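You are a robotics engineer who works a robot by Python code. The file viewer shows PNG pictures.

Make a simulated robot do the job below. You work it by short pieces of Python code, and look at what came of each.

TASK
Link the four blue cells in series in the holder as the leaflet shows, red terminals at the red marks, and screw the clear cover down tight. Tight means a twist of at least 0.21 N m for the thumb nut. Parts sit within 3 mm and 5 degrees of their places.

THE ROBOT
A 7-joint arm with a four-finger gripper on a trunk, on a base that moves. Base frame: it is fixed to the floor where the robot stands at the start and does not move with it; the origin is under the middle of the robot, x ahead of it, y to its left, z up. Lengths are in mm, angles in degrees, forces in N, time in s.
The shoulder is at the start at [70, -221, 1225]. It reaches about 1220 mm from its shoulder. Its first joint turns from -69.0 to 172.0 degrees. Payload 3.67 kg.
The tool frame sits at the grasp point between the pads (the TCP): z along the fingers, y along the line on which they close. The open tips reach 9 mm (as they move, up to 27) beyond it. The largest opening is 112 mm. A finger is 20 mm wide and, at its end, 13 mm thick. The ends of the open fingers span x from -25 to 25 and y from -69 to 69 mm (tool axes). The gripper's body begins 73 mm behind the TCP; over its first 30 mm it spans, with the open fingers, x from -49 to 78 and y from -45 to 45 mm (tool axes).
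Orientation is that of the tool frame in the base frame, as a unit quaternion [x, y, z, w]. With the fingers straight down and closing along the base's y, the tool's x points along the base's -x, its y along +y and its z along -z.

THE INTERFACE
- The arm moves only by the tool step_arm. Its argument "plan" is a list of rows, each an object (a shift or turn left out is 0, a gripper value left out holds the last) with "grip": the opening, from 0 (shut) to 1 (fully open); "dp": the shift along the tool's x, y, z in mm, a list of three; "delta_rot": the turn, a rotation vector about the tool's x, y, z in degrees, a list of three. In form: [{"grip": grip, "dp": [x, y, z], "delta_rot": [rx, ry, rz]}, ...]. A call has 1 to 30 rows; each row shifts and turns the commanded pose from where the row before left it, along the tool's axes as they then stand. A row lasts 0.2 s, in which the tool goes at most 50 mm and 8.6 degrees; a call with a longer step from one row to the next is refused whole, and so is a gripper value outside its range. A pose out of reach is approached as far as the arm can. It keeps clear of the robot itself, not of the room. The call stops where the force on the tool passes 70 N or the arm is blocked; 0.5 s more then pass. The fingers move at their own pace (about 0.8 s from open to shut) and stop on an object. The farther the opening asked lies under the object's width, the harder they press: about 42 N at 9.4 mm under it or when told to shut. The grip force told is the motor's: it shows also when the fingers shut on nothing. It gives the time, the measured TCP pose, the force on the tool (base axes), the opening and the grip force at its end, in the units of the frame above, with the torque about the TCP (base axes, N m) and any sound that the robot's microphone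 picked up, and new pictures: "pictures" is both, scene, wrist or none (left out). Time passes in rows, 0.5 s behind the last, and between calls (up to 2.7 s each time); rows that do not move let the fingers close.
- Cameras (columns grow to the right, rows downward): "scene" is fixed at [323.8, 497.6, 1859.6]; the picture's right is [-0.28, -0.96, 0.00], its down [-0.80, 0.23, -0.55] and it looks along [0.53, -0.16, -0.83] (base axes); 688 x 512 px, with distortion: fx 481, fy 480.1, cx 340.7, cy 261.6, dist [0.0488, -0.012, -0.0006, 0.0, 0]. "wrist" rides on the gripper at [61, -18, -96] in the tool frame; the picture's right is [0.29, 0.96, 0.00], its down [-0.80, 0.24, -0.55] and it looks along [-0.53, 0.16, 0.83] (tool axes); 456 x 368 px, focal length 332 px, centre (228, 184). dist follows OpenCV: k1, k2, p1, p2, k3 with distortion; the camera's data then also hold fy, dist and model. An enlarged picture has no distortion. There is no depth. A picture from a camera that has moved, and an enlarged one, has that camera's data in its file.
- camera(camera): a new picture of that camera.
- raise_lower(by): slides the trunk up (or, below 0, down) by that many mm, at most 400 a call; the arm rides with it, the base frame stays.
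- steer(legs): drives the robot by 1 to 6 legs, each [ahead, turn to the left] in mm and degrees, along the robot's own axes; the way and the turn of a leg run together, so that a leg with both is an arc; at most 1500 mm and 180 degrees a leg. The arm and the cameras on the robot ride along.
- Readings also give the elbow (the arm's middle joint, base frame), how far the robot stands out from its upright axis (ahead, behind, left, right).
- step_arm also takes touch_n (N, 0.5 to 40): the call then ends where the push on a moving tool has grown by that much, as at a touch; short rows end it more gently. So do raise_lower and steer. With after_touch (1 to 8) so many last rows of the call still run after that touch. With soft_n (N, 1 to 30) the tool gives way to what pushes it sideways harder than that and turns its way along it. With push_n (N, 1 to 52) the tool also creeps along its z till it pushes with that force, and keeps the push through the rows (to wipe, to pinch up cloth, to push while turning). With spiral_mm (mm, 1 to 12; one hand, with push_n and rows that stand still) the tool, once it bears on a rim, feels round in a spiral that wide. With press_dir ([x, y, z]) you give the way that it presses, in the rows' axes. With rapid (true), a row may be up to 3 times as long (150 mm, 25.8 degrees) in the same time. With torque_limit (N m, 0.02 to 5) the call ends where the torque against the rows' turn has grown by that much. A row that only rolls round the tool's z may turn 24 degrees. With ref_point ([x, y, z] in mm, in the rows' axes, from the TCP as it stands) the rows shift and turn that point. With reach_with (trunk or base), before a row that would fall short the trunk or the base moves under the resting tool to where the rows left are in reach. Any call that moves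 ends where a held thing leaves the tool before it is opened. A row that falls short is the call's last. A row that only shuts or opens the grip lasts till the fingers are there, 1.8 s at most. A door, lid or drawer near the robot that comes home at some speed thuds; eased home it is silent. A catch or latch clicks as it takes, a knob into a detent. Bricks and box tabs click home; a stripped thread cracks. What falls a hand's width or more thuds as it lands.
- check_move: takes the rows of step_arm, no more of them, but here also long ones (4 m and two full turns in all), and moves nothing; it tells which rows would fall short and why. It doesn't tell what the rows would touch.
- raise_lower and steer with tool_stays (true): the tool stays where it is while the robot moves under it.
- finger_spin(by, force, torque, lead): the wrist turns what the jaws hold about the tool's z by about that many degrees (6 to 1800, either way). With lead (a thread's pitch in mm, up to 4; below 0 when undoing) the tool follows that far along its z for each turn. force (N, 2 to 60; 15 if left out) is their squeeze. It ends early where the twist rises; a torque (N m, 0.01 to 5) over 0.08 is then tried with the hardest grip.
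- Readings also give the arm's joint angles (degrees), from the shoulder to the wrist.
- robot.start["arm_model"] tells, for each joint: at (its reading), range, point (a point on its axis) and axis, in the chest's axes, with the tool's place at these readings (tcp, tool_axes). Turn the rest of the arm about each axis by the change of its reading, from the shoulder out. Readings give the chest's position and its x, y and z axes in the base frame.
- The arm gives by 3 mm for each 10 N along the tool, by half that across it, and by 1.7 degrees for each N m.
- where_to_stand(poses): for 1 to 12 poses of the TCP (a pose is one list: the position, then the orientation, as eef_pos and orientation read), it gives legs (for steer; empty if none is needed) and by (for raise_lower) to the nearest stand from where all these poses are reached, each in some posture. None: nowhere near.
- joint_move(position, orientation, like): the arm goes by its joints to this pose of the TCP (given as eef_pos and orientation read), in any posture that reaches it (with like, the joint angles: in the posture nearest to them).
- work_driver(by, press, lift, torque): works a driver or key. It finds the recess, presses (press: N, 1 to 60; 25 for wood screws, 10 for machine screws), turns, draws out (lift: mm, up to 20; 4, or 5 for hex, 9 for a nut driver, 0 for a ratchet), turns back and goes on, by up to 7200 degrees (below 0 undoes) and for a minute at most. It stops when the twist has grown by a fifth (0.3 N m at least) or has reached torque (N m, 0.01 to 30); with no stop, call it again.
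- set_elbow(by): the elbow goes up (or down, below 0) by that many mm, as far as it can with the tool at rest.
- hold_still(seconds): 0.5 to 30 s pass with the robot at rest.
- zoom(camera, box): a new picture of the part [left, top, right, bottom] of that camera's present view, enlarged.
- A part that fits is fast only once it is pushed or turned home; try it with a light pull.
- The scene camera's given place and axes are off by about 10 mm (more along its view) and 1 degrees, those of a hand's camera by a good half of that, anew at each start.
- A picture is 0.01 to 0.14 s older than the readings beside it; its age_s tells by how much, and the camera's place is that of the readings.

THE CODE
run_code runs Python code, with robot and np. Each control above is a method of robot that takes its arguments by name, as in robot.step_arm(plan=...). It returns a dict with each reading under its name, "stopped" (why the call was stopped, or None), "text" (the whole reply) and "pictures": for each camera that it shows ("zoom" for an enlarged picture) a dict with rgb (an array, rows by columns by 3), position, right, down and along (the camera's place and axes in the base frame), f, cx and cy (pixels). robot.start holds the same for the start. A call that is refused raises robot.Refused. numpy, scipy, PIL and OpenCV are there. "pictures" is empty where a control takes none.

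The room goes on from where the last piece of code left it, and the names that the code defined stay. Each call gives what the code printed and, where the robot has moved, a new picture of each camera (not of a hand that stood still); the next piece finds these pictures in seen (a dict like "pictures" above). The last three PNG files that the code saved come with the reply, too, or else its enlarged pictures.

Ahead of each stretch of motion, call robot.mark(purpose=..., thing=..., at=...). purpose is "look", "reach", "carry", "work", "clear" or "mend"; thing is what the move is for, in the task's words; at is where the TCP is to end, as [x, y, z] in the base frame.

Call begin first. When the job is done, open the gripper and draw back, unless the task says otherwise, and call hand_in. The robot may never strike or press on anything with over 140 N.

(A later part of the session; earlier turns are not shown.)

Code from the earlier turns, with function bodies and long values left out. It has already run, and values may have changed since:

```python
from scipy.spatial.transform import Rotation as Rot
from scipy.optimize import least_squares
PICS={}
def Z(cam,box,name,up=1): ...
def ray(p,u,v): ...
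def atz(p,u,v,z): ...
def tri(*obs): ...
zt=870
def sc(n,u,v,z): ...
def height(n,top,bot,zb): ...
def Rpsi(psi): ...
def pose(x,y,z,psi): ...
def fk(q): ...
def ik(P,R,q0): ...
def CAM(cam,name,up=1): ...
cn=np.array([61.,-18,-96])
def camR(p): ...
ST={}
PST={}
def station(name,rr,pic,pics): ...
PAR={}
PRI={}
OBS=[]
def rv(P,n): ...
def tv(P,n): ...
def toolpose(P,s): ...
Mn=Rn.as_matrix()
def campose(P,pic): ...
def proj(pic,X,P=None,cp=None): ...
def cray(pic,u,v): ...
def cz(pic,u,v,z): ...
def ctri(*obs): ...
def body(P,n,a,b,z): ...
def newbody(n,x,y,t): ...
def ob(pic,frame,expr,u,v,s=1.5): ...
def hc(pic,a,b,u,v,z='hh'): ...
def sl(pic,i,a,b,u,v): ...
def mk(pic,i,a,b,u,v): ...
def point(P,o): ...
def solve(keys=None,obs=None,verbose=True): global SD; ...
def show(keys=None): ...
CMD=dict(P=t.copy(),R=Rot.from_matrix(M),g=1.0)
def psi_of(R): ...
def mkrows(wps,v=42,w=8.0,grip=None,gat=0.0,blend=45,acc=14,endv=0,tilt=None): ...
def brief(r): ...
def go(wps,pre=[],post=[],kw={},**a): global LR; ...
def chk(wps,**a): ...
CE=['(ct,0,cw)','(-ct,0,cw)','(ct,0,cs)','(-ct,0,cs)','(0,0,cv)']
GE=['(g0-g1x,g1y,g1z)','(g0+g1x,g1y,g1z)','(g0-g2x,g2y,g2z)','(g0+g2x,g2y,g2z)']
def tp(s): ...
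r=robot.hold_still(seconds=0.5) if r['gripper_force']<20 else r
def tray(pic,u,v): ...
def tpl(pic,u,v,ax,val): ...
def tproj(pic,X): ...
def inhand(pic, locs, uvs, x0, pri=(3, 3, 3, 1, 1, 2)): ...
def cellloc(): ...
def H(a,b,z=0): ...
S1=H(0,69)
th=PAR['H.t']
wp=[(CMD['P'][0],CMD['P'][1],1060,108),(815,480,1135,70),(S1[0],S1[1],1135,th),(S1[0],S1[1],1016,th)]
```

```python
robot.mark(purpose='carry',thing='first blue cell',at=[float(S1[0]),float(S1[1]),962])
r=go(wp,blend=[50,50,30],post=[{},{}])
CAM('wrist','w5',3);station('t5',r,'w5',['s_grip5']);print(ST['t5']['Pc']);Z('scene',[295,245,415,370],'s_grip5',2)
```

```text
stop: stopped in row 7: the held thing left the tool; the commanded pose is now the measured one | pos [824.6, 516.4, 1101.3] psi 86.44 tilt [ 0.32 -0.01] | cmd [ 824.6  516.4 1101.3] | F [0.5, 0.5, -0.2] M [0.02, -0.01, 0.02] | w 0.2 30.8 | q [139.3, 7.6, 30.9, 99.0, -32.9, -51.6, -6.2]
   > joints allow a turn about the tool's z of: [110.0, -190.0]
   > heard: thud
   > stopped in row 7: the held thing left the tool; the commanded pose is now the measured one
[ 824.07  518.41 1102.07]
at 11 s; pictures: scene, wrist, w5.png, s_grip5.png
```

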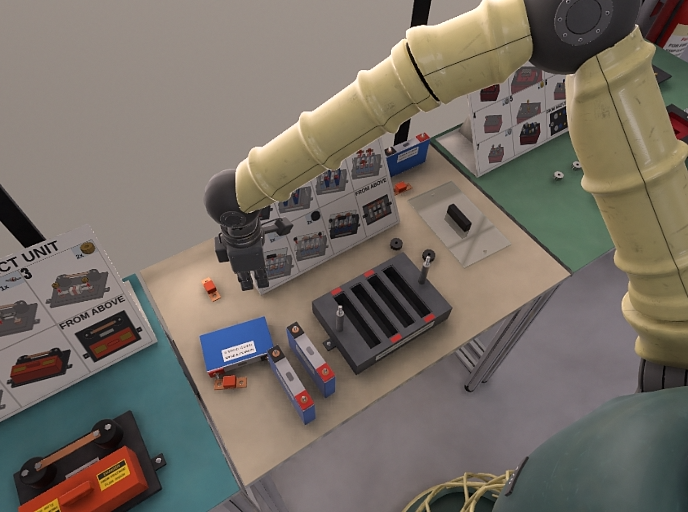

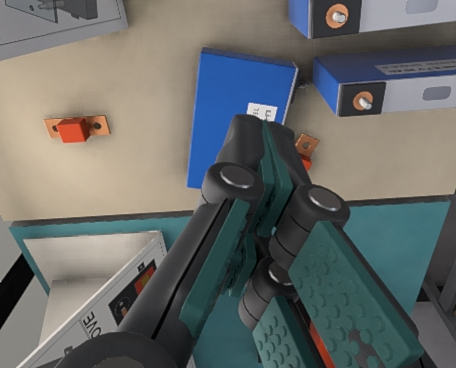

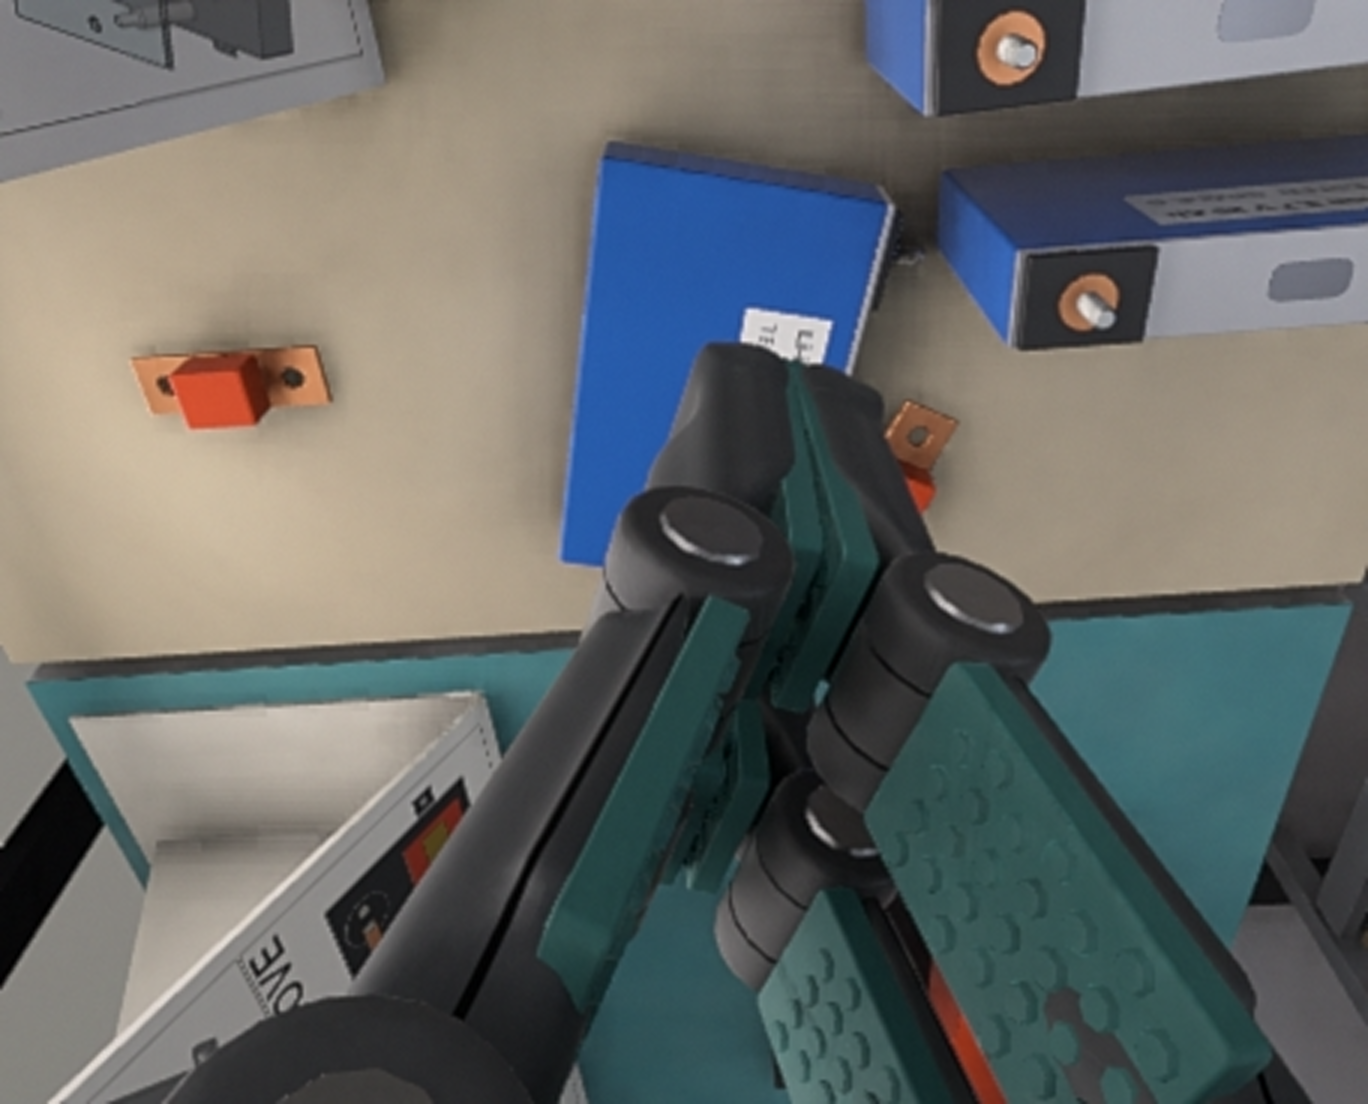

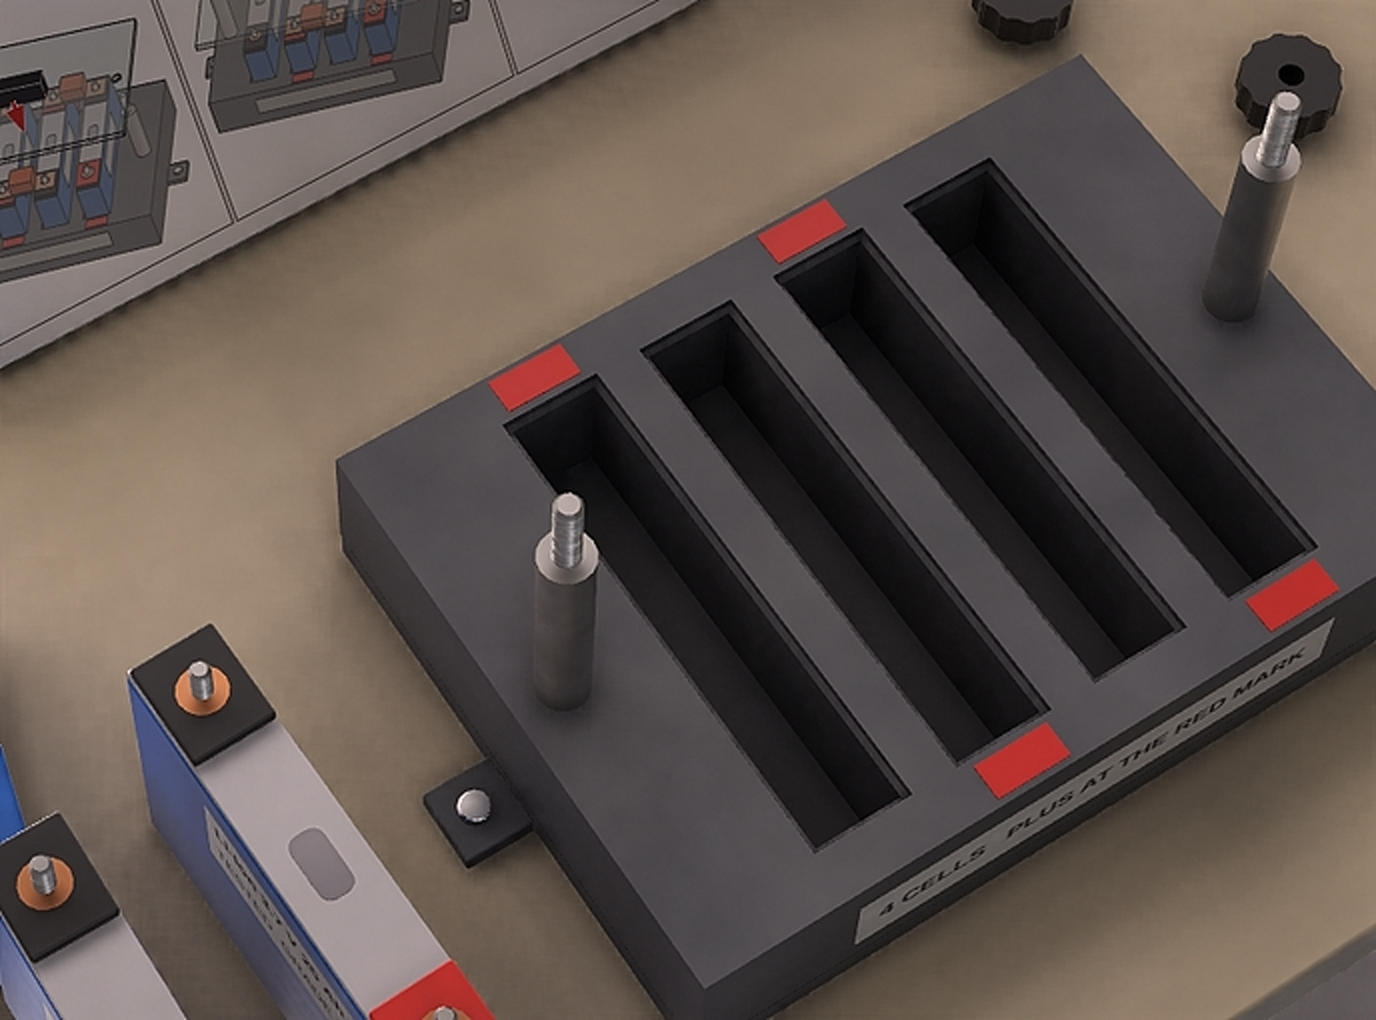

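```python
Z('scene',[190,305,310,405],'s_fall',2)
Z('wrist',[170,20,400,200],'w5_a',3)
print(r['text'])
```

```text
clock: 11.2
eef_pos: [824.6, 516.4, 1101.3]
orientation: [-0.685, 0.729, -0.002, 0.002]
contact_force: [0.5, 0.5, -0.2]
moment: [0.02, -0.01, 0.02]
gripper_width: 0.2
gripper_force: 30.8
joint angles: [139.3, 7.6, 30.9, 99.0, -32.9, -51.6, -6.2]
elbow: [733.8, 127.9, 1596.0]
joints allow a turn about the tool's z of: [110.0, -190.0]
trunk travel left (down, up): [-673.0, 167.0]
robot x, y, heading: [226.3, 80.5, 38.3]
stands out: [810.0, 280.0, 300.0, 352.0]
chest position: [228.9, 78.1, 1224.7]
chest axes: [[0.7868, 0.6172, -0.0008], [-0.6172, 0.7868, 0.0001], [0.0007, 0.0004, 1.0]]
heard: thud
stopped in row 7: the held thing left the tool; the commanded pose is now the measured one
at 11 s; pictures: s_fall.png, w5_a.png
```

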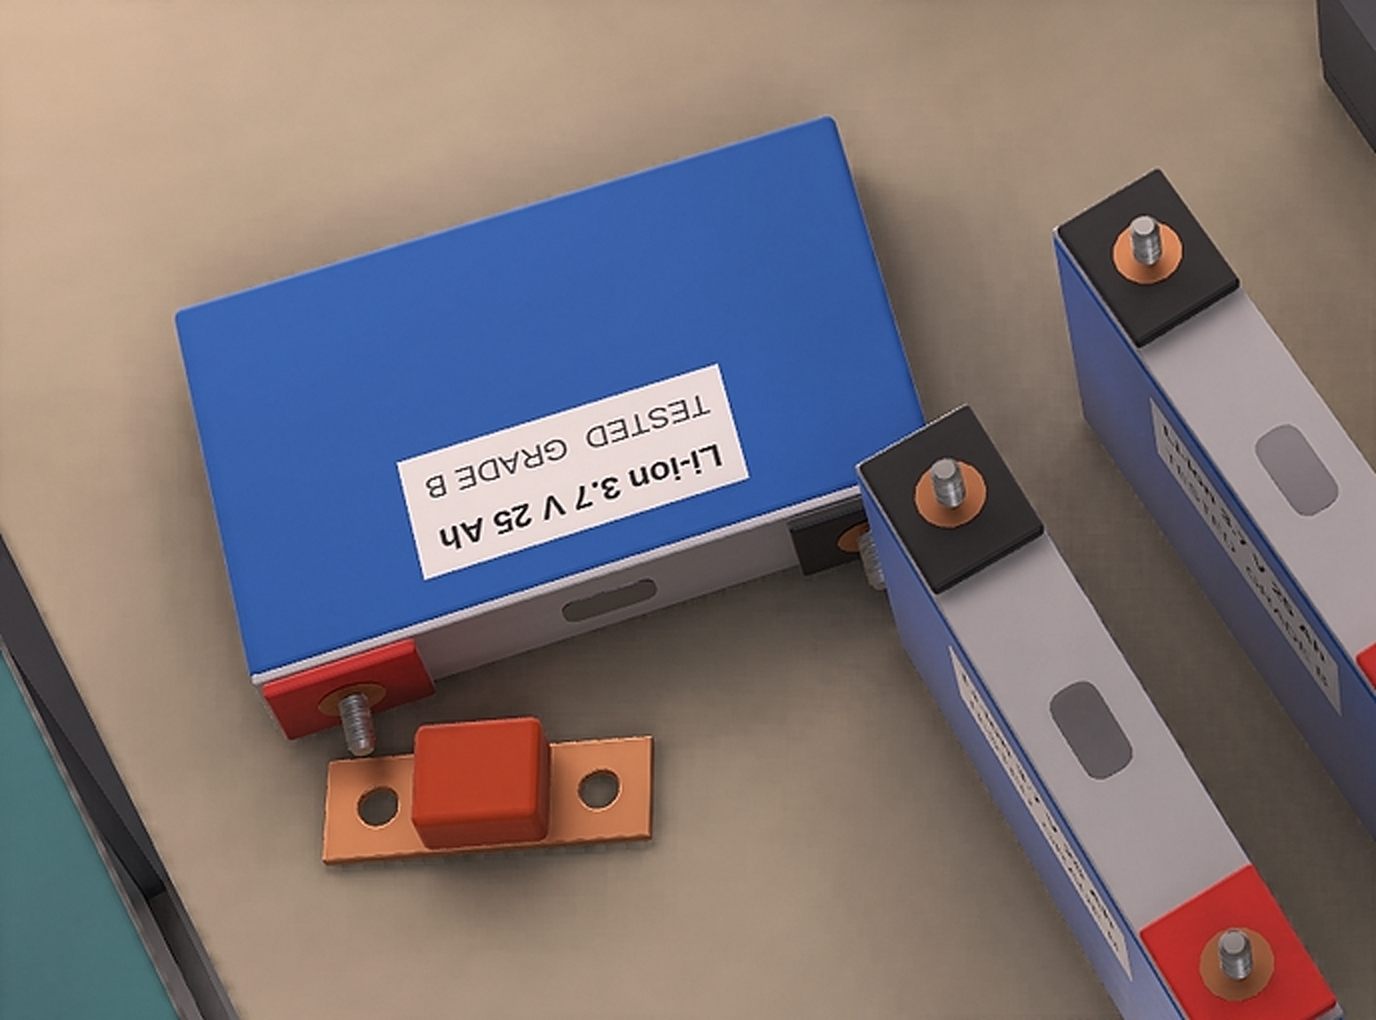

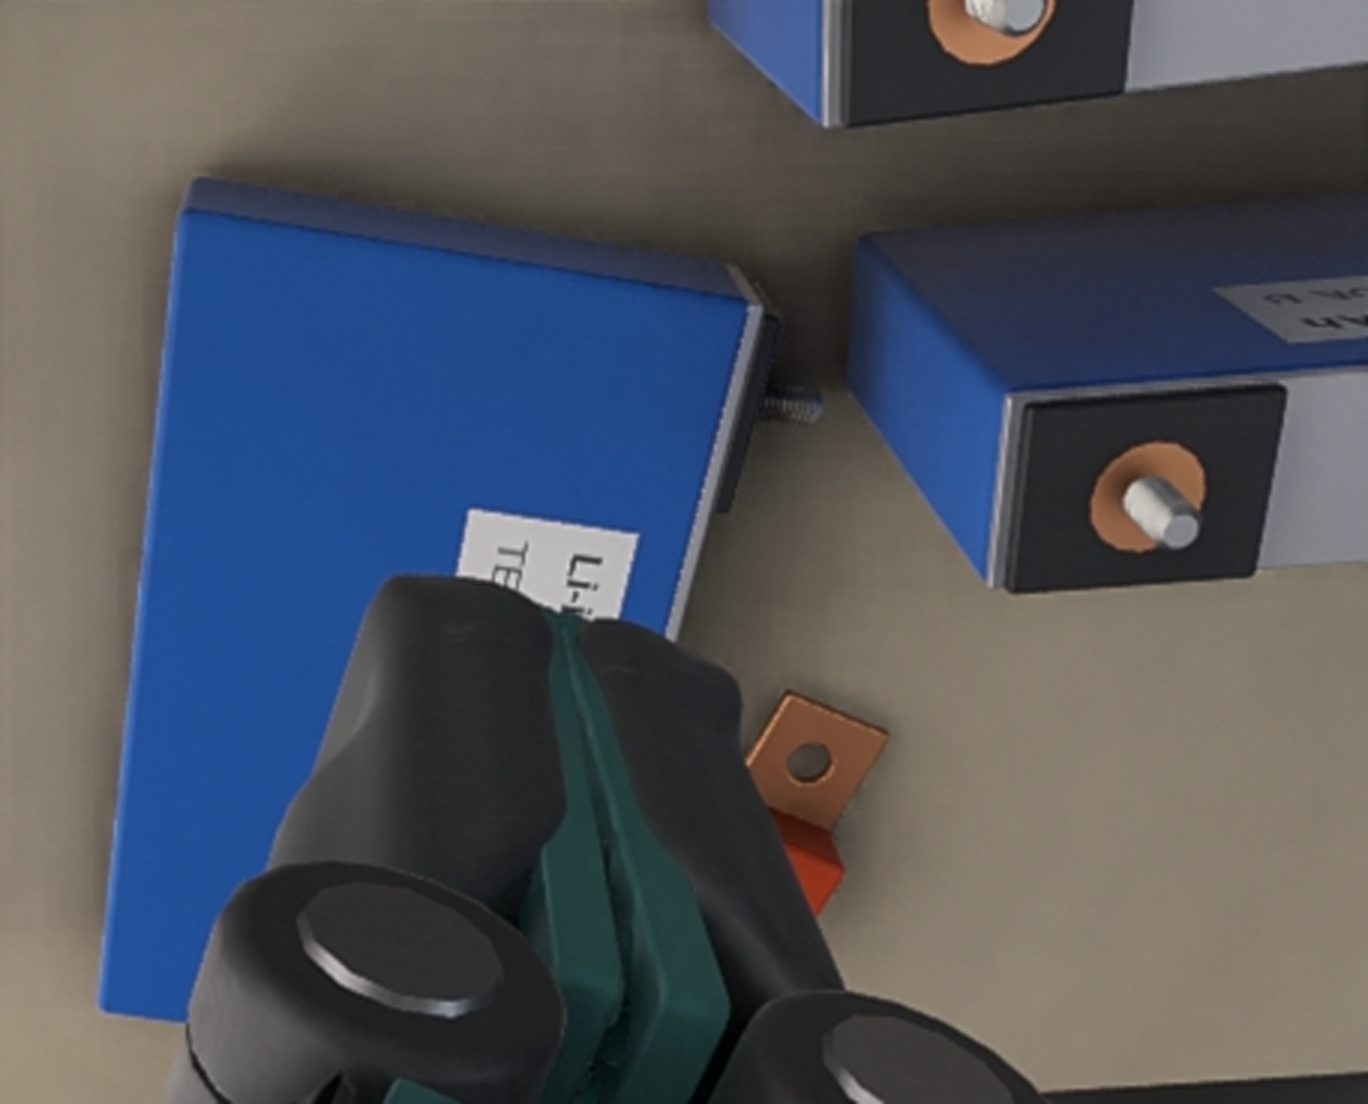

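```python
newbody('C2',PAR['C.x'],PAR['C.y'],PAR['C.t'])
for e,uv in zip(CE,[(620,923),(938,159),(616,997),(971,195),(739,617)]): ob('w4','C2',e,*uv,s=2.5)
for e,uv in zip(CE,[(430,693),(916,436),(417,665),(909,409)]): ob('s_grip4','C2',e,*uv)
for e,q in zip(GE,[(569,459),(757,361),(609,568),(790,471)]): ob('s_grip4','T',e,*q)
ob('w4','L2','(-la,-lb,lt)',84,195);ob('w4','L2','(-la,lb,lt)',83,307)
ob('w5','L2','(-pit/2,0,lt)',293,378);ob('w5','L2','(-la,-lb,lt)',315,346);ob('w5','L2','(-la,lb,lt)',331,402);ob('w5','L2','(la,-lb,lt)',132,358);ob('w5','L2','(la,lb,lt)',153,415)
print('moved? A',proj('s_fall',body(PAR,'A',-PAR['ct'],0,PAR['cw'])),(1148,254),'B',proj('s_fall',body(PAR,'B',-PAR['ct'],0,PAR['cw'])),(950,496),proj('s_fall',body(PAR,'B',PAR['ct'],0,PAR['cw'])),(1236,964),'L1',proj('s_fall',body(PAR,'L1',23,0,2)),(379,807),proj('s_fall',body(PAR,'L1',-23,0,2)),(600,789))
ob('w5','A',CE[1],1010,49);ob('w5_a','B',CE[1],1148,496);ob('w5_a','B',CE[3],1181,530);ob('w5_a','L1','(-pit/2,0,lt)',809,763)
PAR['fz0']=27.;ob('w5_a','T','(f1,0,fz0)',567,620,s=4)
solve();show([k for k in PAR if not k[:2] in('t0','t1','t2','t3')])
zt=PAR['zt']
Q=np.array([cz('s_fall',*q,zt+26.5) for q in [(174,314),(833,115),(252,682)]]+[cz('w5_a',*q,zt+26.5) for q in [(98,1010),(178,208),(762,308)]]);print(Q)
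print(np.linalg.norm(Q[0]-Q[1]),np.linalg.norm(Q[0]-Q[2]),np.linalg.norm(Q[3]-Q[4]),np.linalg.norm(Q[4]-Q[5]))
print(np.degrees(np.arctan2(*(Q[0]-Q[1])[1::-1])),np.degrees(np.arctan2(*(Q[3]-Q[4])[1::-1])),(Q[1]+Q[2])/2,(Q[3]+Q[5])/2)
def uv(X):
    t=np.radians(PAR['H.t']);d=np.array(X[:2])-[PAR['H.x'],PAR['H.y']]
    return np.array([np.cos(t)*d[0]+np.sin(t)*d[1],-np.sin(t)*d[0]+np.cos(t)*d[1]])
for n in ['A','B','D','L1','L2','L3','K','N1','N2']: print(n,uv([PAR[n+'.x'],PAR[n+'.y']]))
print('fallen',uv((Q[1]+Q[2])/2))
print('leaflet bottom',uv(cz('w5',384,84,zt)),uv(cz('w1_c',719,1058,zt)))
Z('scene',[205,105,405,295],'s_leaf')
for q,b in [((93,202),uv(cz('w5',384,84,zt))[1]),((530,15),uv(cz('w1_c',719,1058,zt))[1])]:
    o,d=cray('s_leaf',*q);t=(b-uv(o)[1])/(uv(o+d)[1]-uv(o)[1]);X=o+t*d;print('leaflet top',uv(X),X[2]-zt)
print('table left edge',uv(cz('w5',10,662,zt)),uv(cz('w5',1360,583,zt)),'nbr leaflet',uv(cz('w5',482,692,zt)))
print('shoulder',uv(np.array([228,78])+Rot.from_euler('z',38.1,degrees=True).apply([70,-221,0])[:2]),'base',uv([228,78]))
```

```text
moved? A [1147.68  251.4 ] (1148, 254) B [950.62 493.11] (950, 496) [1236.1   963.73] (1236, 964) L1 [378.58 805.18] (379, 807) [599.51 788.02] (600, 789)
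Traceback (most recent call last):
  File "code22", line 10, in <module>
    solve();show([k for k in PAR if not k[:2] in('t0','t1','t2','t3')])
    ~~~~~^^
  File "code15", line 130, in solve
    s=least_squares(res,[PAR[k] for k in keys],loss='soft_l1',f_scale=2.5,x_scale='jac')
  File "code15", line 127, in res
    if o[0] not in cp: cp[o[0]]=campose(P,o[0])
                                ~~~~~~~^^^^^^^^
  File "code15", line 34, in campose
    t,M=toolpose(P,PST[pic])
                   ~~~^^^^^
KeyError: 'w5_a'
at 11 s; pictures: none, as the robot has not moved
```

```python
PST['w5_a']='t5'
solve();show([k for k in PAR if not k[:2] in('t0','t1','t2','t3')])
zt=PAR['zt']
Q=np.array([cz('s_fall',*q,zt+26.5) for q in [(174,314),(833,115),(252,682)]]+[cz('w5_a',*q,zt+26.5) for q in [(98,1010),(178,208),(762,308)]]);print(Q)
print(np.linalg.norm(Q[0]-Q[1]),np.linalg.norm(Q[0]-Q[2]),np.linalg.norm(Q[3]-Q[4]),np.linalg.norm(Q[4]-Q[5]))
print(np.degrees(np.arctan2(*(Q[0]-Q[1])[1::-1])),np.degrees(np.arctan2(*(Q[3]-Q[4])[1::-1])),(Q[1]+Q[2])/2,(Q[3]+Q[5])/2)
def uv(X):
    t=np.radians(PAR['H.t']);d=np.array(X[:2])-[PAR['H.x'],PAR['H.y']]
    return np.array([np.cos(t)*d[0]+np.sin(t)*d[1],-np.sin(t)*d[0]+np.cos(t)*d[1]])
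for n in ['A','B','D','L1','L2','L3','K','N1','N2']: print(n,uv([PAR[n+'.x'],PAR[n+'.y']]))
print('fallen',uv((Q[1]+Q[2])/2))
print('leaflet bottom',uv(cz('w5',384,84,zt)),uv(cz('w1_c',719,1058,zt)))
Z('scene',[205,105,405,295],'s_leaf')
for q,b in [((93,202),uv(cz('w5',384,84,zt))[1]),((530,15),uv(cz('w1_c',719,1058,zt))[1])]:
    o,d=cray('s_leaf',*q);t=(b-uv(o)[1])/(uv(o+d)[1]-uv(o)[1]);X=o+t*d;print('leaflet top',uv(X),X[2]-zt)
print('table left edge',uv(cz('w5',10,662,zt)),uv(cz('w5',1360,583,zt)),'nbr leaflet',uv(cz('w5',482,692,zt)))
print('shoulder',uv(np.array([228,78])+Rot.from_euler('z',38.1,degrees=True).apply([70,-221,0])[:2]),'base',uv([228,78]))
```

```text
rms 0.56
sc.0=-5.73±1.18; wc.0=7.61±0.40; sc.1=-0.12±1.08; wc.1=-9.47±0.25; sc.2=5.29±2.01; wc.2=-0.01±1.15; sc.3=-1.12±0.04; wc.3=0.17±0.06; sc.4=-0.36±0.05; wc.4=0.33±0.06; sc.5=1.26±0.07; wc.5=-0.12±0.08; sc.f=-0.11±0.20; wc.f=-0.02±0.14; zt=859.93±1.37; hh=52.17±0.61; ha=91.89±0.16; hb=129.84±0.19; pit=46.07±0.07; sa=76.39±0.11; sb=15.68±0.06; ma0=79.04±0.13; ma1=90.08±0.14; mb=12.22±0.05; pb=114.07±0.18; psh=124.74±0.70; ptip=151.50±0.69; ct=56.02±0.08; cw=94.23±0.72; cs=106.00±0.73; cv=90.38±0.74; lt=1.93±0.73; nh=15.26±0.87; ka=127.88±0.32; kb=75.89±0.25; kt=5.99±0.83; la=33.76±0.13; lb=10.90±0.09; H.x=805.71±0.39; H.y=253.43±0.42; H.t=17.88±0.08; A.x=719.64±0.36; A.y=438.71±0.40; A.t=-160.18±0.13; B.x=676.86±0.39; B.y=489.36±0.42; B.t=-162.24±0.13; C.x=834.65±0.43; C.y=566.00±0.50; C.t=107.97±0.12; D.x=1251.08±1.11; D.y=44.26±0.95; D.t=-73.34±0.32; L1.x=729.02±0.48; L1.y=613.88±0.55; L1.t=80.10±0.24; L2.x=975.86±0.59; L2.y=628.39±0.69; L2.t=17.35±0.22; L3.x=1172.55±1.05; L3.y=76.10±0.88; L3.t=103.37±1.10; K.x=1021.64±0.87; K.y=-32.39±0.80; K.t=14.69±0.11; N1.x=933.51±0.76; N1.y=84.05±0.65; N1.t=-0.00±1.00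; N2.x=988.23±0.79; N2.y=152.49±0.65; N2.t=0.00±1.00; g1x=19.02±0.09; g1y=41.04±0.44; g1z=-128.67±1.20; g2x=19.00±0.10; g2y=41.08±0.42; g2z=-86.67±1.20; g0=0.09±0.32; f1=24.87±0.23; f2=5.20±0.22; fy=56.14±0.35; fz=8.53±0.98; fz50=25.94±1.12; fy50=25.02±0.23; t4.0=0.18±0.42; t4.1=-0.12±0.41; t4.2=-0.69±0.45; t4.3=0.07±0.08; t4.4=-0.01±0.07; t4.5=0.09±0.09; t5.0=-0.41±0.46; t5.1=-0.19±0.42; t5.2=0.40±0.46; t5.3=-0.00±0.08; t5.4=0.00±0.08; t5.5=0.04±0.07; C2.x=835.26±0.44; C2.y=566.05±0.51; C2.t=107.91±0.15; fz0=23.13±1.28
[[844.39 662.44 886.43]
 [856.72 515.75 886.43]
 [755.93 655.19 886.43]
 [846.76 661.54 886.43]
 [858.66 515.7  886.43]
 [768.66 509.25 886.43]]
147.21462789977687 88.7511320249697 146.32468699170695 90.23199315832868
94.80729417602183 94.66601280270721 [806.33 585.47 886.43] [807.71 585.39 886.43]
A [-25.02 202.75]
B [-50.19 264.09]
D [ 359.63 -335.82]
L1 [ 37.69 366.58]
L2 [277.06 304.6 ]
L3 [ 294.67 -281.41]
K [ 117.74 -338.32]
N1 [  69.62 -200.45]
N2 [ 142.71 -152.11]
fallen [102.54 315.81]
leaflet bottom [198.06 211.89] [ 202.18 -208.34]
leaflet top [352.85 211.89] 256.36900668076237
leaflet top [ 352.49 -208.34] 261.58838141765955
table left edge [419.77 427.78] [-157.41  428.35] nbr leaflet [215.29 460.24]
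shoulder [-461.6  -172.77] base [-603.67   10.42]
at 11 s; pictures: s_leaf.png
```

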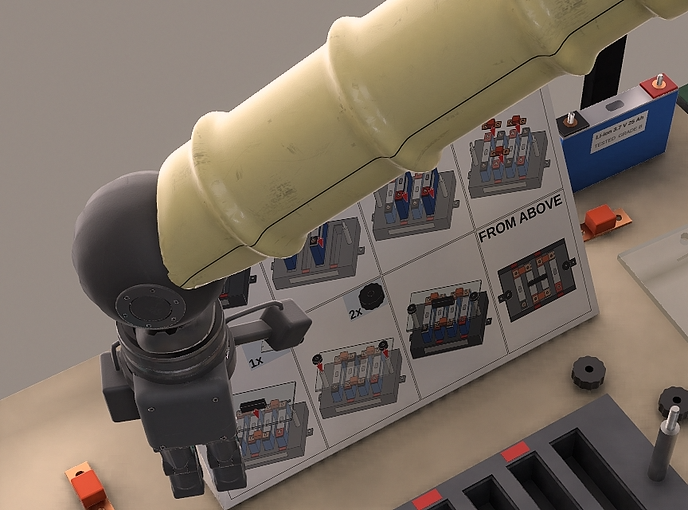

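```python
def ttri(*obs):
    A=np.zeros((3,3));b=np.zeros(3);L=[]
    for p,u,v in obs:
        o,d=cray(p,u,v);t,M=toolpose(PAR,PST[p]);o=M.T@(o-t);d=M.T@d
        Mm=np.eye(3)-np.outer(d,d);A+=Mm;b+=Mm@o;L.append((Mm,o))
    X=np.linalg.solve(A,b);return X,[round(float(np.linalg.norm(M@(X-o))),1) for M,o in L]
print(ttri(('s_grip1',1033,598),('s_grip2',955,472)),ttri(('s_grip1',1132,568),('s_grip2',1027,424)),ttri(('s_grip1',1159,478),('s_grip2',1031,325)),ttri(('s_grip1',958,528),('s_grip2',860,428)))
def slerp(R0,R1,s): return R0*Rot.from_rotvec((R0.inv()*R1).as_rotvec()*s)
def dense(wps,blend=40,k=5.25):
    W=[(CMD['P'],CMD['R'])]+[(np.array(p,float),R) for p,R in wps]
    lerp=lambda a,b,s:(a[0]+(b[0]-a[0])*s,slerp(a[1],b[1],s))
    dist=lambda a,b:max(np.linalg.norm(a[0]-b[0]),np.degrees((a[1].inv()*b[1]).magnitude())*k)+1e-9
    out=[W[0]]
    for i in range(1,len(W)-1):
        a,b,c=W[i-1:i+2];bl=blend[i-1] if hasattr(blend,'__len__') else blend
        p0=lerp(b,a,min(bl/dist(a,b),0.5 if i>1 else 0.9));p2=lerp(b,c,min(bl/dist(b,c),0.5 if i<len(W)-2 else 0.9))
        for s in np.linspace(0,1,11): out.append(lerp(lerp(p0,b,s),lerp(b,p2,s),s))
    out.append(W[-1])
    return out,np.r_[0,np.cumsum([dist(a,b) for a,b in zip(out,out[1:])])],lerp
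def mkrows(wps,v=42,w=8.0,grip=None,gat=0.0,blend=45,acc=14,endv=0):
    wps=[x if len(x)==2 else (x[:3],Rpsi(x[3])) for x in wps]
    D,cs,lerp=dense(wps,blend,v/w);L=cs[-1];n=1
    while True:
        i=np.arange(n);sp=np.minimum(np.minimum((i+0.7)*acc,(n-i-0.3)*acc+endv),v)
        if sp.sum()>=L:break
        n+=1
    ss=np.cumsum(sp)/sp.sum()*L;rows=[];P,R=D[0]
    for s in ss:
        j=min(np.searchsorted(cs,s),len(cs)-1);q,Rq=lerp(D[j-1],D[j],(s-cs[j-1])/(cs[j]-cs[j-1]))
        row=dict(dp=[float(x) for x in R.inv().apply(q-P)],delta_rot=[float(x) for x in (R.inv()*Rq).as_rotvec(degrees=True)])
        if grip is not None and s/L>=gat: row['grip']=float(grip)/112
        rows.append(row);P=q;R=Rq
    return rows,P,R
def Rt(psi,phi): return Rpsi(psi)*Rot.from_euler('y',phi,degrees=True)
UP=np.array([0,0,1.])
def dirv(a): return np.array([np.cos(np.radians(a)),np.sin(np.radians(a)),0])
ya=94.7;e1=dirv(ya);e2=dirv(ya+90);Cc=np.array([807.2,585.4,zt+13.25])
Ra=Rt(ya,20);Pa=Cc-5*e1+UP*(11-13.25)-Ra.apply([0,0,18.1])
Cs=H(148,335,74)
rel=Ra.inv().apply(Cc-Pa)
Rs_=Rt(ya,-70);Ps_=Cs-Rs_.apply(rel)
Rb_=Rt(ya-90,-65);Pb_=Cs+e2*(45.5-24)-Rb_.apply([0,0,26.5])
S3=H(0,-23,150)
print(Pa,Ps_,Pb_)
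def chk2(poses):
    P,R=CMD['P'],CMD['R'];rows=[]
    for q,Rq in poses:
        rows.append(dict(dp=[float(x) for x in R.inv().apply(q-P)],delta_rot=[float(x) for x in (R.inv()*Rq).as_rotvec(degrees=True)]));P,R=q,Rq
    print(robot.check_move(plan=rows)['text'])
seq=[(Pa,Ra),(Ps_,Rs_),(Ps_-Rs_.apply([0,0,70]),Rs_),(Pb_-Rb_.apply([0,0,70])+UP*60,Rb_),(Pb_,Rb_),(Pb_+UP*60,Rt(ya-90,25)),(S3,Rt(th,25))]
chk2(seq)
Bq=np.array([228,78,1225]);Rbase=Rot.from_euler('z',38.1,degrees=True);q=np.array(r['joint angles'])
for P,R in seq:
    q,e=ik(Rbase.inv().apply(P-Bq),Rbase.inv()*R,q);pts=fk(q)[2]
    print(q.round(0),round(e,1),'wrist',uv(Rbase.apply(pts[5])+Bq),round(pts[5][2]+1225-zt),'elbow',uv(Rbase.apply(pts[3])+Bq),round(pts[3][2]+1225-zt))
```

```text
(array([ 73.14, -16.05, -95.43]), [0.2, 0.2]) (array([  84.61,  -20.37, -113.04]), [0.1, 0.1]) (array([  73.98,  -36.87, -117.51]), [0.3, 0.3]) (array([  59.37,   -3.73, -109.67]), [0.3, 0.3])
[807.1  586.59 887.93] [844.91 602.99 935.12] [798.34 613.96 945.12]
would fall short: row 7 (row 7: joint 6, 7 at its end (1 is at the shoulder); short by 130.0 mm and 4.0 degrees; another posture of the arm reaches the last pose; with reach_with the robot looks for a place from which the rows are in reach)
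[115.  -7.  31.  79. -40. -65.  -7.] 0.0 wrist [120.89 390.51] 236 elbow [-38.55  65.89] 554
[119.   8.  16. 105. -60.  47.   3.] 0.0 wrist [ 97.14 118.02] 151 elbow [ -0.08 -68.99] 584
[123.  12.  12. 112. -63.  50.   3.] 0.0 wrist [82.14 53.97] 175 elbow [  -9.05 -113.88] 617
[127. -13.  43. 106.  74.  83. -32.] 0.0 wrist [-153.49  405.6 ] 269 elbow [-120.77  105.96] 644
[118. -13.  36. 100.  67.  80. -30.] 0.0 wrist [-91.72 391.14] 179 elbow [-79.94 114.79] 573
[ 119.    5.   37.   78.  164.   65. -117.] 0.0 wrist [194.88 323.9 ] 346 elbow [-11.94 -35.73] 590
[ 141.   32.   17.  118.  149.   57. -134.] 0.0 wrist [ 93.67 -23.09] 351 elbow [ -81.05 -313.93] 692
at 11 s; pictures: scene, wrist
```

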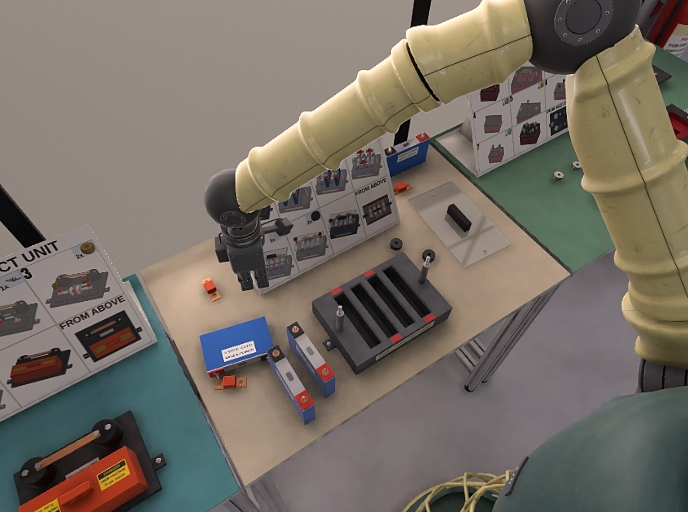

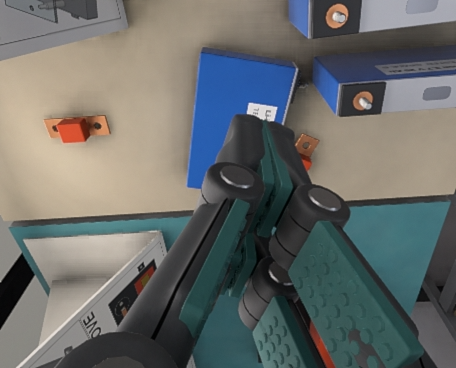

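```python
def ik2(P,R,q0):
    q=np.array(q0,float)
    for it in range(12):
        p,r_,_=fk(q);e=np.r_[P-p,(R*r_.inv()).as_rotvec()*300]
        if np.linalg.norm(e)<0.05:break
        J=np.zeros((6,7))
        for j in range(7):
            qq=q.copy();qq[j]+=0.01;p2,r2,_=fk(qq);J[:,j]=np.r_[p2-p,(r2*r_.inv()).as_rotvec()*300]/0.01
        q=q+J.T@np.linalg.solve(J@J.T+0.01*np.eye(6),e)
    return q
def sim(seq,q=None,mode=2):
    q=np.array(LR['joint angles'] if q is None else q);P0,R0=CMD['P'],CMD['R']
    for P,R in seq:
        m6=-999
        for s in np.linspace(0,1,13)[1:]:
            a=(Rbase.inv().apply(P0+(P-P0)*s-Bq),Rbase.inv()*slerp(R0,R,s),q)
            q=ik2(*a) if mode==2 else ik(*a)[0];m6=max(m6,q[5])
        pts=fk(q)[2];P0,R0=P,R
        print(q.round(0),'max q6 %.0f'%m6,'wrist',uv(Rbase.apply(pts[5])+Bq).round(),round(pts[5][2]+1225-zt),'elbow',uv(Rbase.apply(pts[3])+Bq).round(),round(pts[3][2]+1225-zt))
al=30;be=30;yb=th+92
Ra=Rt(ya,al);Pa=Cc-5*e1+UP*(15-13.25)-Ra.apply([0,0,18.1])
Cs=H(140,350,74);rel=Ra.inv().apply(Cc-Pa)
Rs_=Rt(yb,al-90);Ps_=Cs-Rs_.apply(rel)
for nm,Rb_,Rf in [('cam down',Rt(yb-90,be-90),Rt(th,be)),('cam up',Rt(yb+90,90-be),Rt(th+180,-be))]:
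    Pb_=Cs+dirv(yb+90)*(45.5-22)-Rb_.apply([0,0,26.5])
    mid=Rt(60,-5) if nm=='cam down' else Rt(160,5)
    seq=[(Pa,Ra),(Ps_,Rs_),(Ps_-Rs_.apply([0,0,60]),Rs_),(H(40,310,210),mid),(Pb_-Rb_.apply([0,0,70]),Rb_),(Pb_,Rb_),(Pb_+UP*100,Rf),(S3,Rf)]
    print(nm);chk2(seq);sim(seq);print();sim(seq,mode=1)
```

```text
cam down
every row is in reach
[113. -12.  27.  72. -36. -75. -11.] max q6 -49 wrist [130. 427.] 222 elbow [-56. 109.] 532
[ 92.  38.  68.  99. -47. -13. -50.] max q6 -13 wrist [147. 141.] 189 elbow [  45. -296.] 364
[ 94.  44.  68. 103. -47. -16. -50.] max q6 -13 wrist [149.  89.] 219 elbow [  29. -349.] 379
[144.  -7.  26. 103. -17. -38.  16.] max q6 -4 wrist [ 26. 297.] 431 elbow [-177.   12.] 761
[164. -74.  12. 114.  19.   5.  65.] max q6 7 wrist [-159.  340.] 233 elbow [-569.  323.] 484
[136. -73. -14. 107.  20.   6.  63.] max q6 6 wrist [-98. 342.] 198 elbow [-505.  339.] 455
[125.  -8.  20.  73.   7. -76.  37.] max q6 4 wrist [204. 348.] 379 elbow [-79.  56.] 635
[143.  14.   3. 116.  -5. -56.  21.] max q6 -56 wrist [111. -23.] 342 elbow [-105. -173.] 745

[111.  -9.  31.  72. -41. -77.  -8.] max q6 -54 wrist [130. 427.] 222 elbow [-41.  92.] 522
[ 119.   10.   19.   99.   87.  -35. -154.] max q6 -17 wrist [147. 141.] 189 elbow [  1. -84.] 589
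[ 124.   14.   16.  103.   83.  -37. -153.] max q6 -36 wrist [149.  89.] 219 elbow [  -9. -127.] 619
[139.   2.  35. 103. -37. -43.  31.] max q6 -7 wrist [ 26. 297.] 431 elbow [-117.  -47.] 736
[ 127.  -12.   39.  114. -120.  -72.  150.] max q6 -34 wrist [-159.  339.] 233 elbow [-109.   92.] 643
[ 122.  -11.   34.  107. -123.  -68.  149.] max q6 -68 wrist [-98. 342.] 198 elbow [-85.  92.] 609
[123.  -2.  29.  73.  -3. -76.  44.] max q6 -39 wrist [204. 348.] 379 elbow [-49.  18.] 620
[141.  24.  11. 116. -18. -58.  34.] max q6 -58 wrist [111. -23.] 342 elbow [ -85. -252.] 717
cam up
would fall short: row 8 (row 8: joint 6, 7 at its end (1 is at the shoulder); short by 165.0 mm and 0.0 degrees; another posture of the arm reaches the last pose; with reach_with the robot looks for a place from which the rows are in reach)
[113. -12.  27.  72. -36. -75. -11.] max q6 -49 wrist [130. 427.] 222 elbow [-56. 109.] 532
[ 92.  38.  68.  99. -47. -13. -50.] max q6 -13 wrist [147. 141.] 189 elbow [  45. -296.] 364
[ 94.  44.  68. 103. -47. -16. -50.] max q6 -13 wrist [149.  89.] 219 elbow [  29. -349.] 379
[126.  12.  52. 100. -60. -63. -53.] max q6 -19 wrist [ 25. 322.] 431 elbow [ -30. -103.] 649
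[ 132.  -19.   34.  114. -116.  -63.  -25.] max q6 -57 wrist [-159.  339.] 233 elbow [-169.  134.] 668
[ 127.  -18.   29.  107. -120.  -60.  -26.] max q6 -60 wrist [-98. 342.] 198 elbow [-136.  135.] 631
[ 109.   12.   59.   73.  -34.  -83. -115.] max q6 -43 wrist [204. 349.] 379 elbow [ 28. -78.] 516
[ 123.   52.   45.  116.  -49.  -77. -116.] max q6 -75 wrist [111. -23.] 342 elbow [ -44. -437.] 532

[111.  -9.  31.  72. -41. -77.  -8.] max q6 -54 wrist [130. 427.] 222 elbow [-41.  92.] 522
[ 119.   10.   19.   99.   87.  -35. -154.] max q6 -17 wrist [147. 141.] 189 elbow [  1. -84.] 589
[ 124.   14.   16.  103.   83.  -37. -153.] max q6 -36 wrist [149.  89.] 219 elbow [  -9. -127.] 619
[138.   0.  35. 100. -38. -49. -68.] max q6 -25 wrist [ 25. 322.] 431 elbow [-120.  -26.] 730
[ 127.  -12.   39.  114. -119.  -71.  -29.] max q6 -48 wrist [-159.  339.] 233 elbow [-115.   96.] 646
[ 123.  -12.   34.  107. -123.  -67.  -30.] max q6 -67 wrist [-98. 342.] 198 elbow [-90.  97.] 612
[ 123.   -3.   28.   73.   -2.  -76. -136.] max q6 -38 wrist [204. 349.] 379 elbow [-52.  22.] 622
[ 142.   23.   10.  116.  -17.  -57. -147.] max q6 -57 wrist [111. -23.] 342 elbow [ -88. -242.] 722
at 11 s; pictures: scene, wrist
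```

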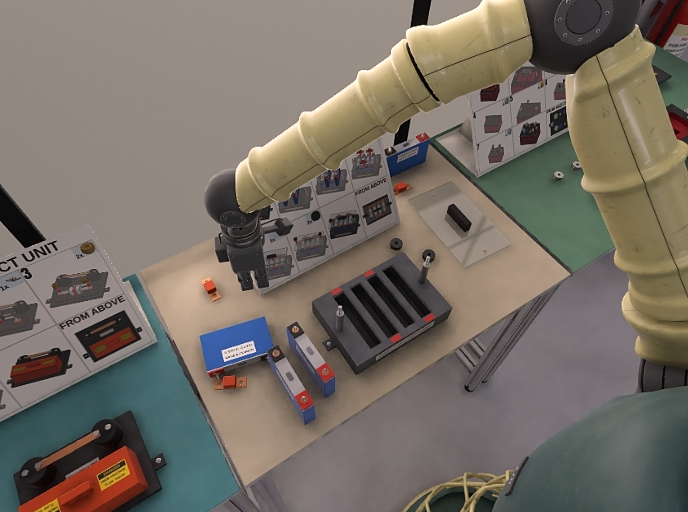

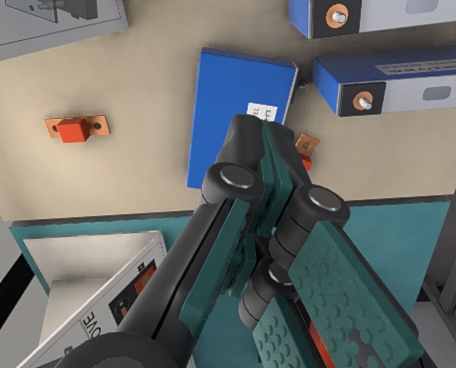

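```python
t,M=toolpose(PAR,'t5');CMD['P']=t.copy();CMD['R']=Rot.from_matrix(M)
robot.mark(purpose='mend',thing='fallen blue cell',at=[float(x) for x in Pa])
r=go([(Pa+UP*42,Ra)],grip=100)
def snap(n,box=None,up=3):
    CAM('wrist','w%s'%n,up);station('t%s'%n,LR,'w%s'%n,['s%s'%n,'w%sa'%n,'w%sb'%n,'w%sc'%n,'s%sb'%n]);print('cam-derived',ST['t%s'%n]['Pc'])
    if box is not None: Z('scene',box,'s%s'%n,2)
snap(6,[150,275,300,405])
```

```text
stop: None | pos [807.3, 589.6, 932.7] psi 94.86 tilt [-0.3  30.16] | cmd [806.87 589.44 932.6 ] | F [-0.6, 0.6, -0.6] M [0.01, 0.0, 0.02] | w 100.2 0.2 | q [116.7, -12.2, 26.5, 72.6, -33.2, -77.0, -12.4]
   > joints allow a turn about the tool's z of: [60.0, -170.0]
cam-derived [806.61 590.64 931.71]
at 13 s; pictures: scene, wrist, w6.png, s6.png
```

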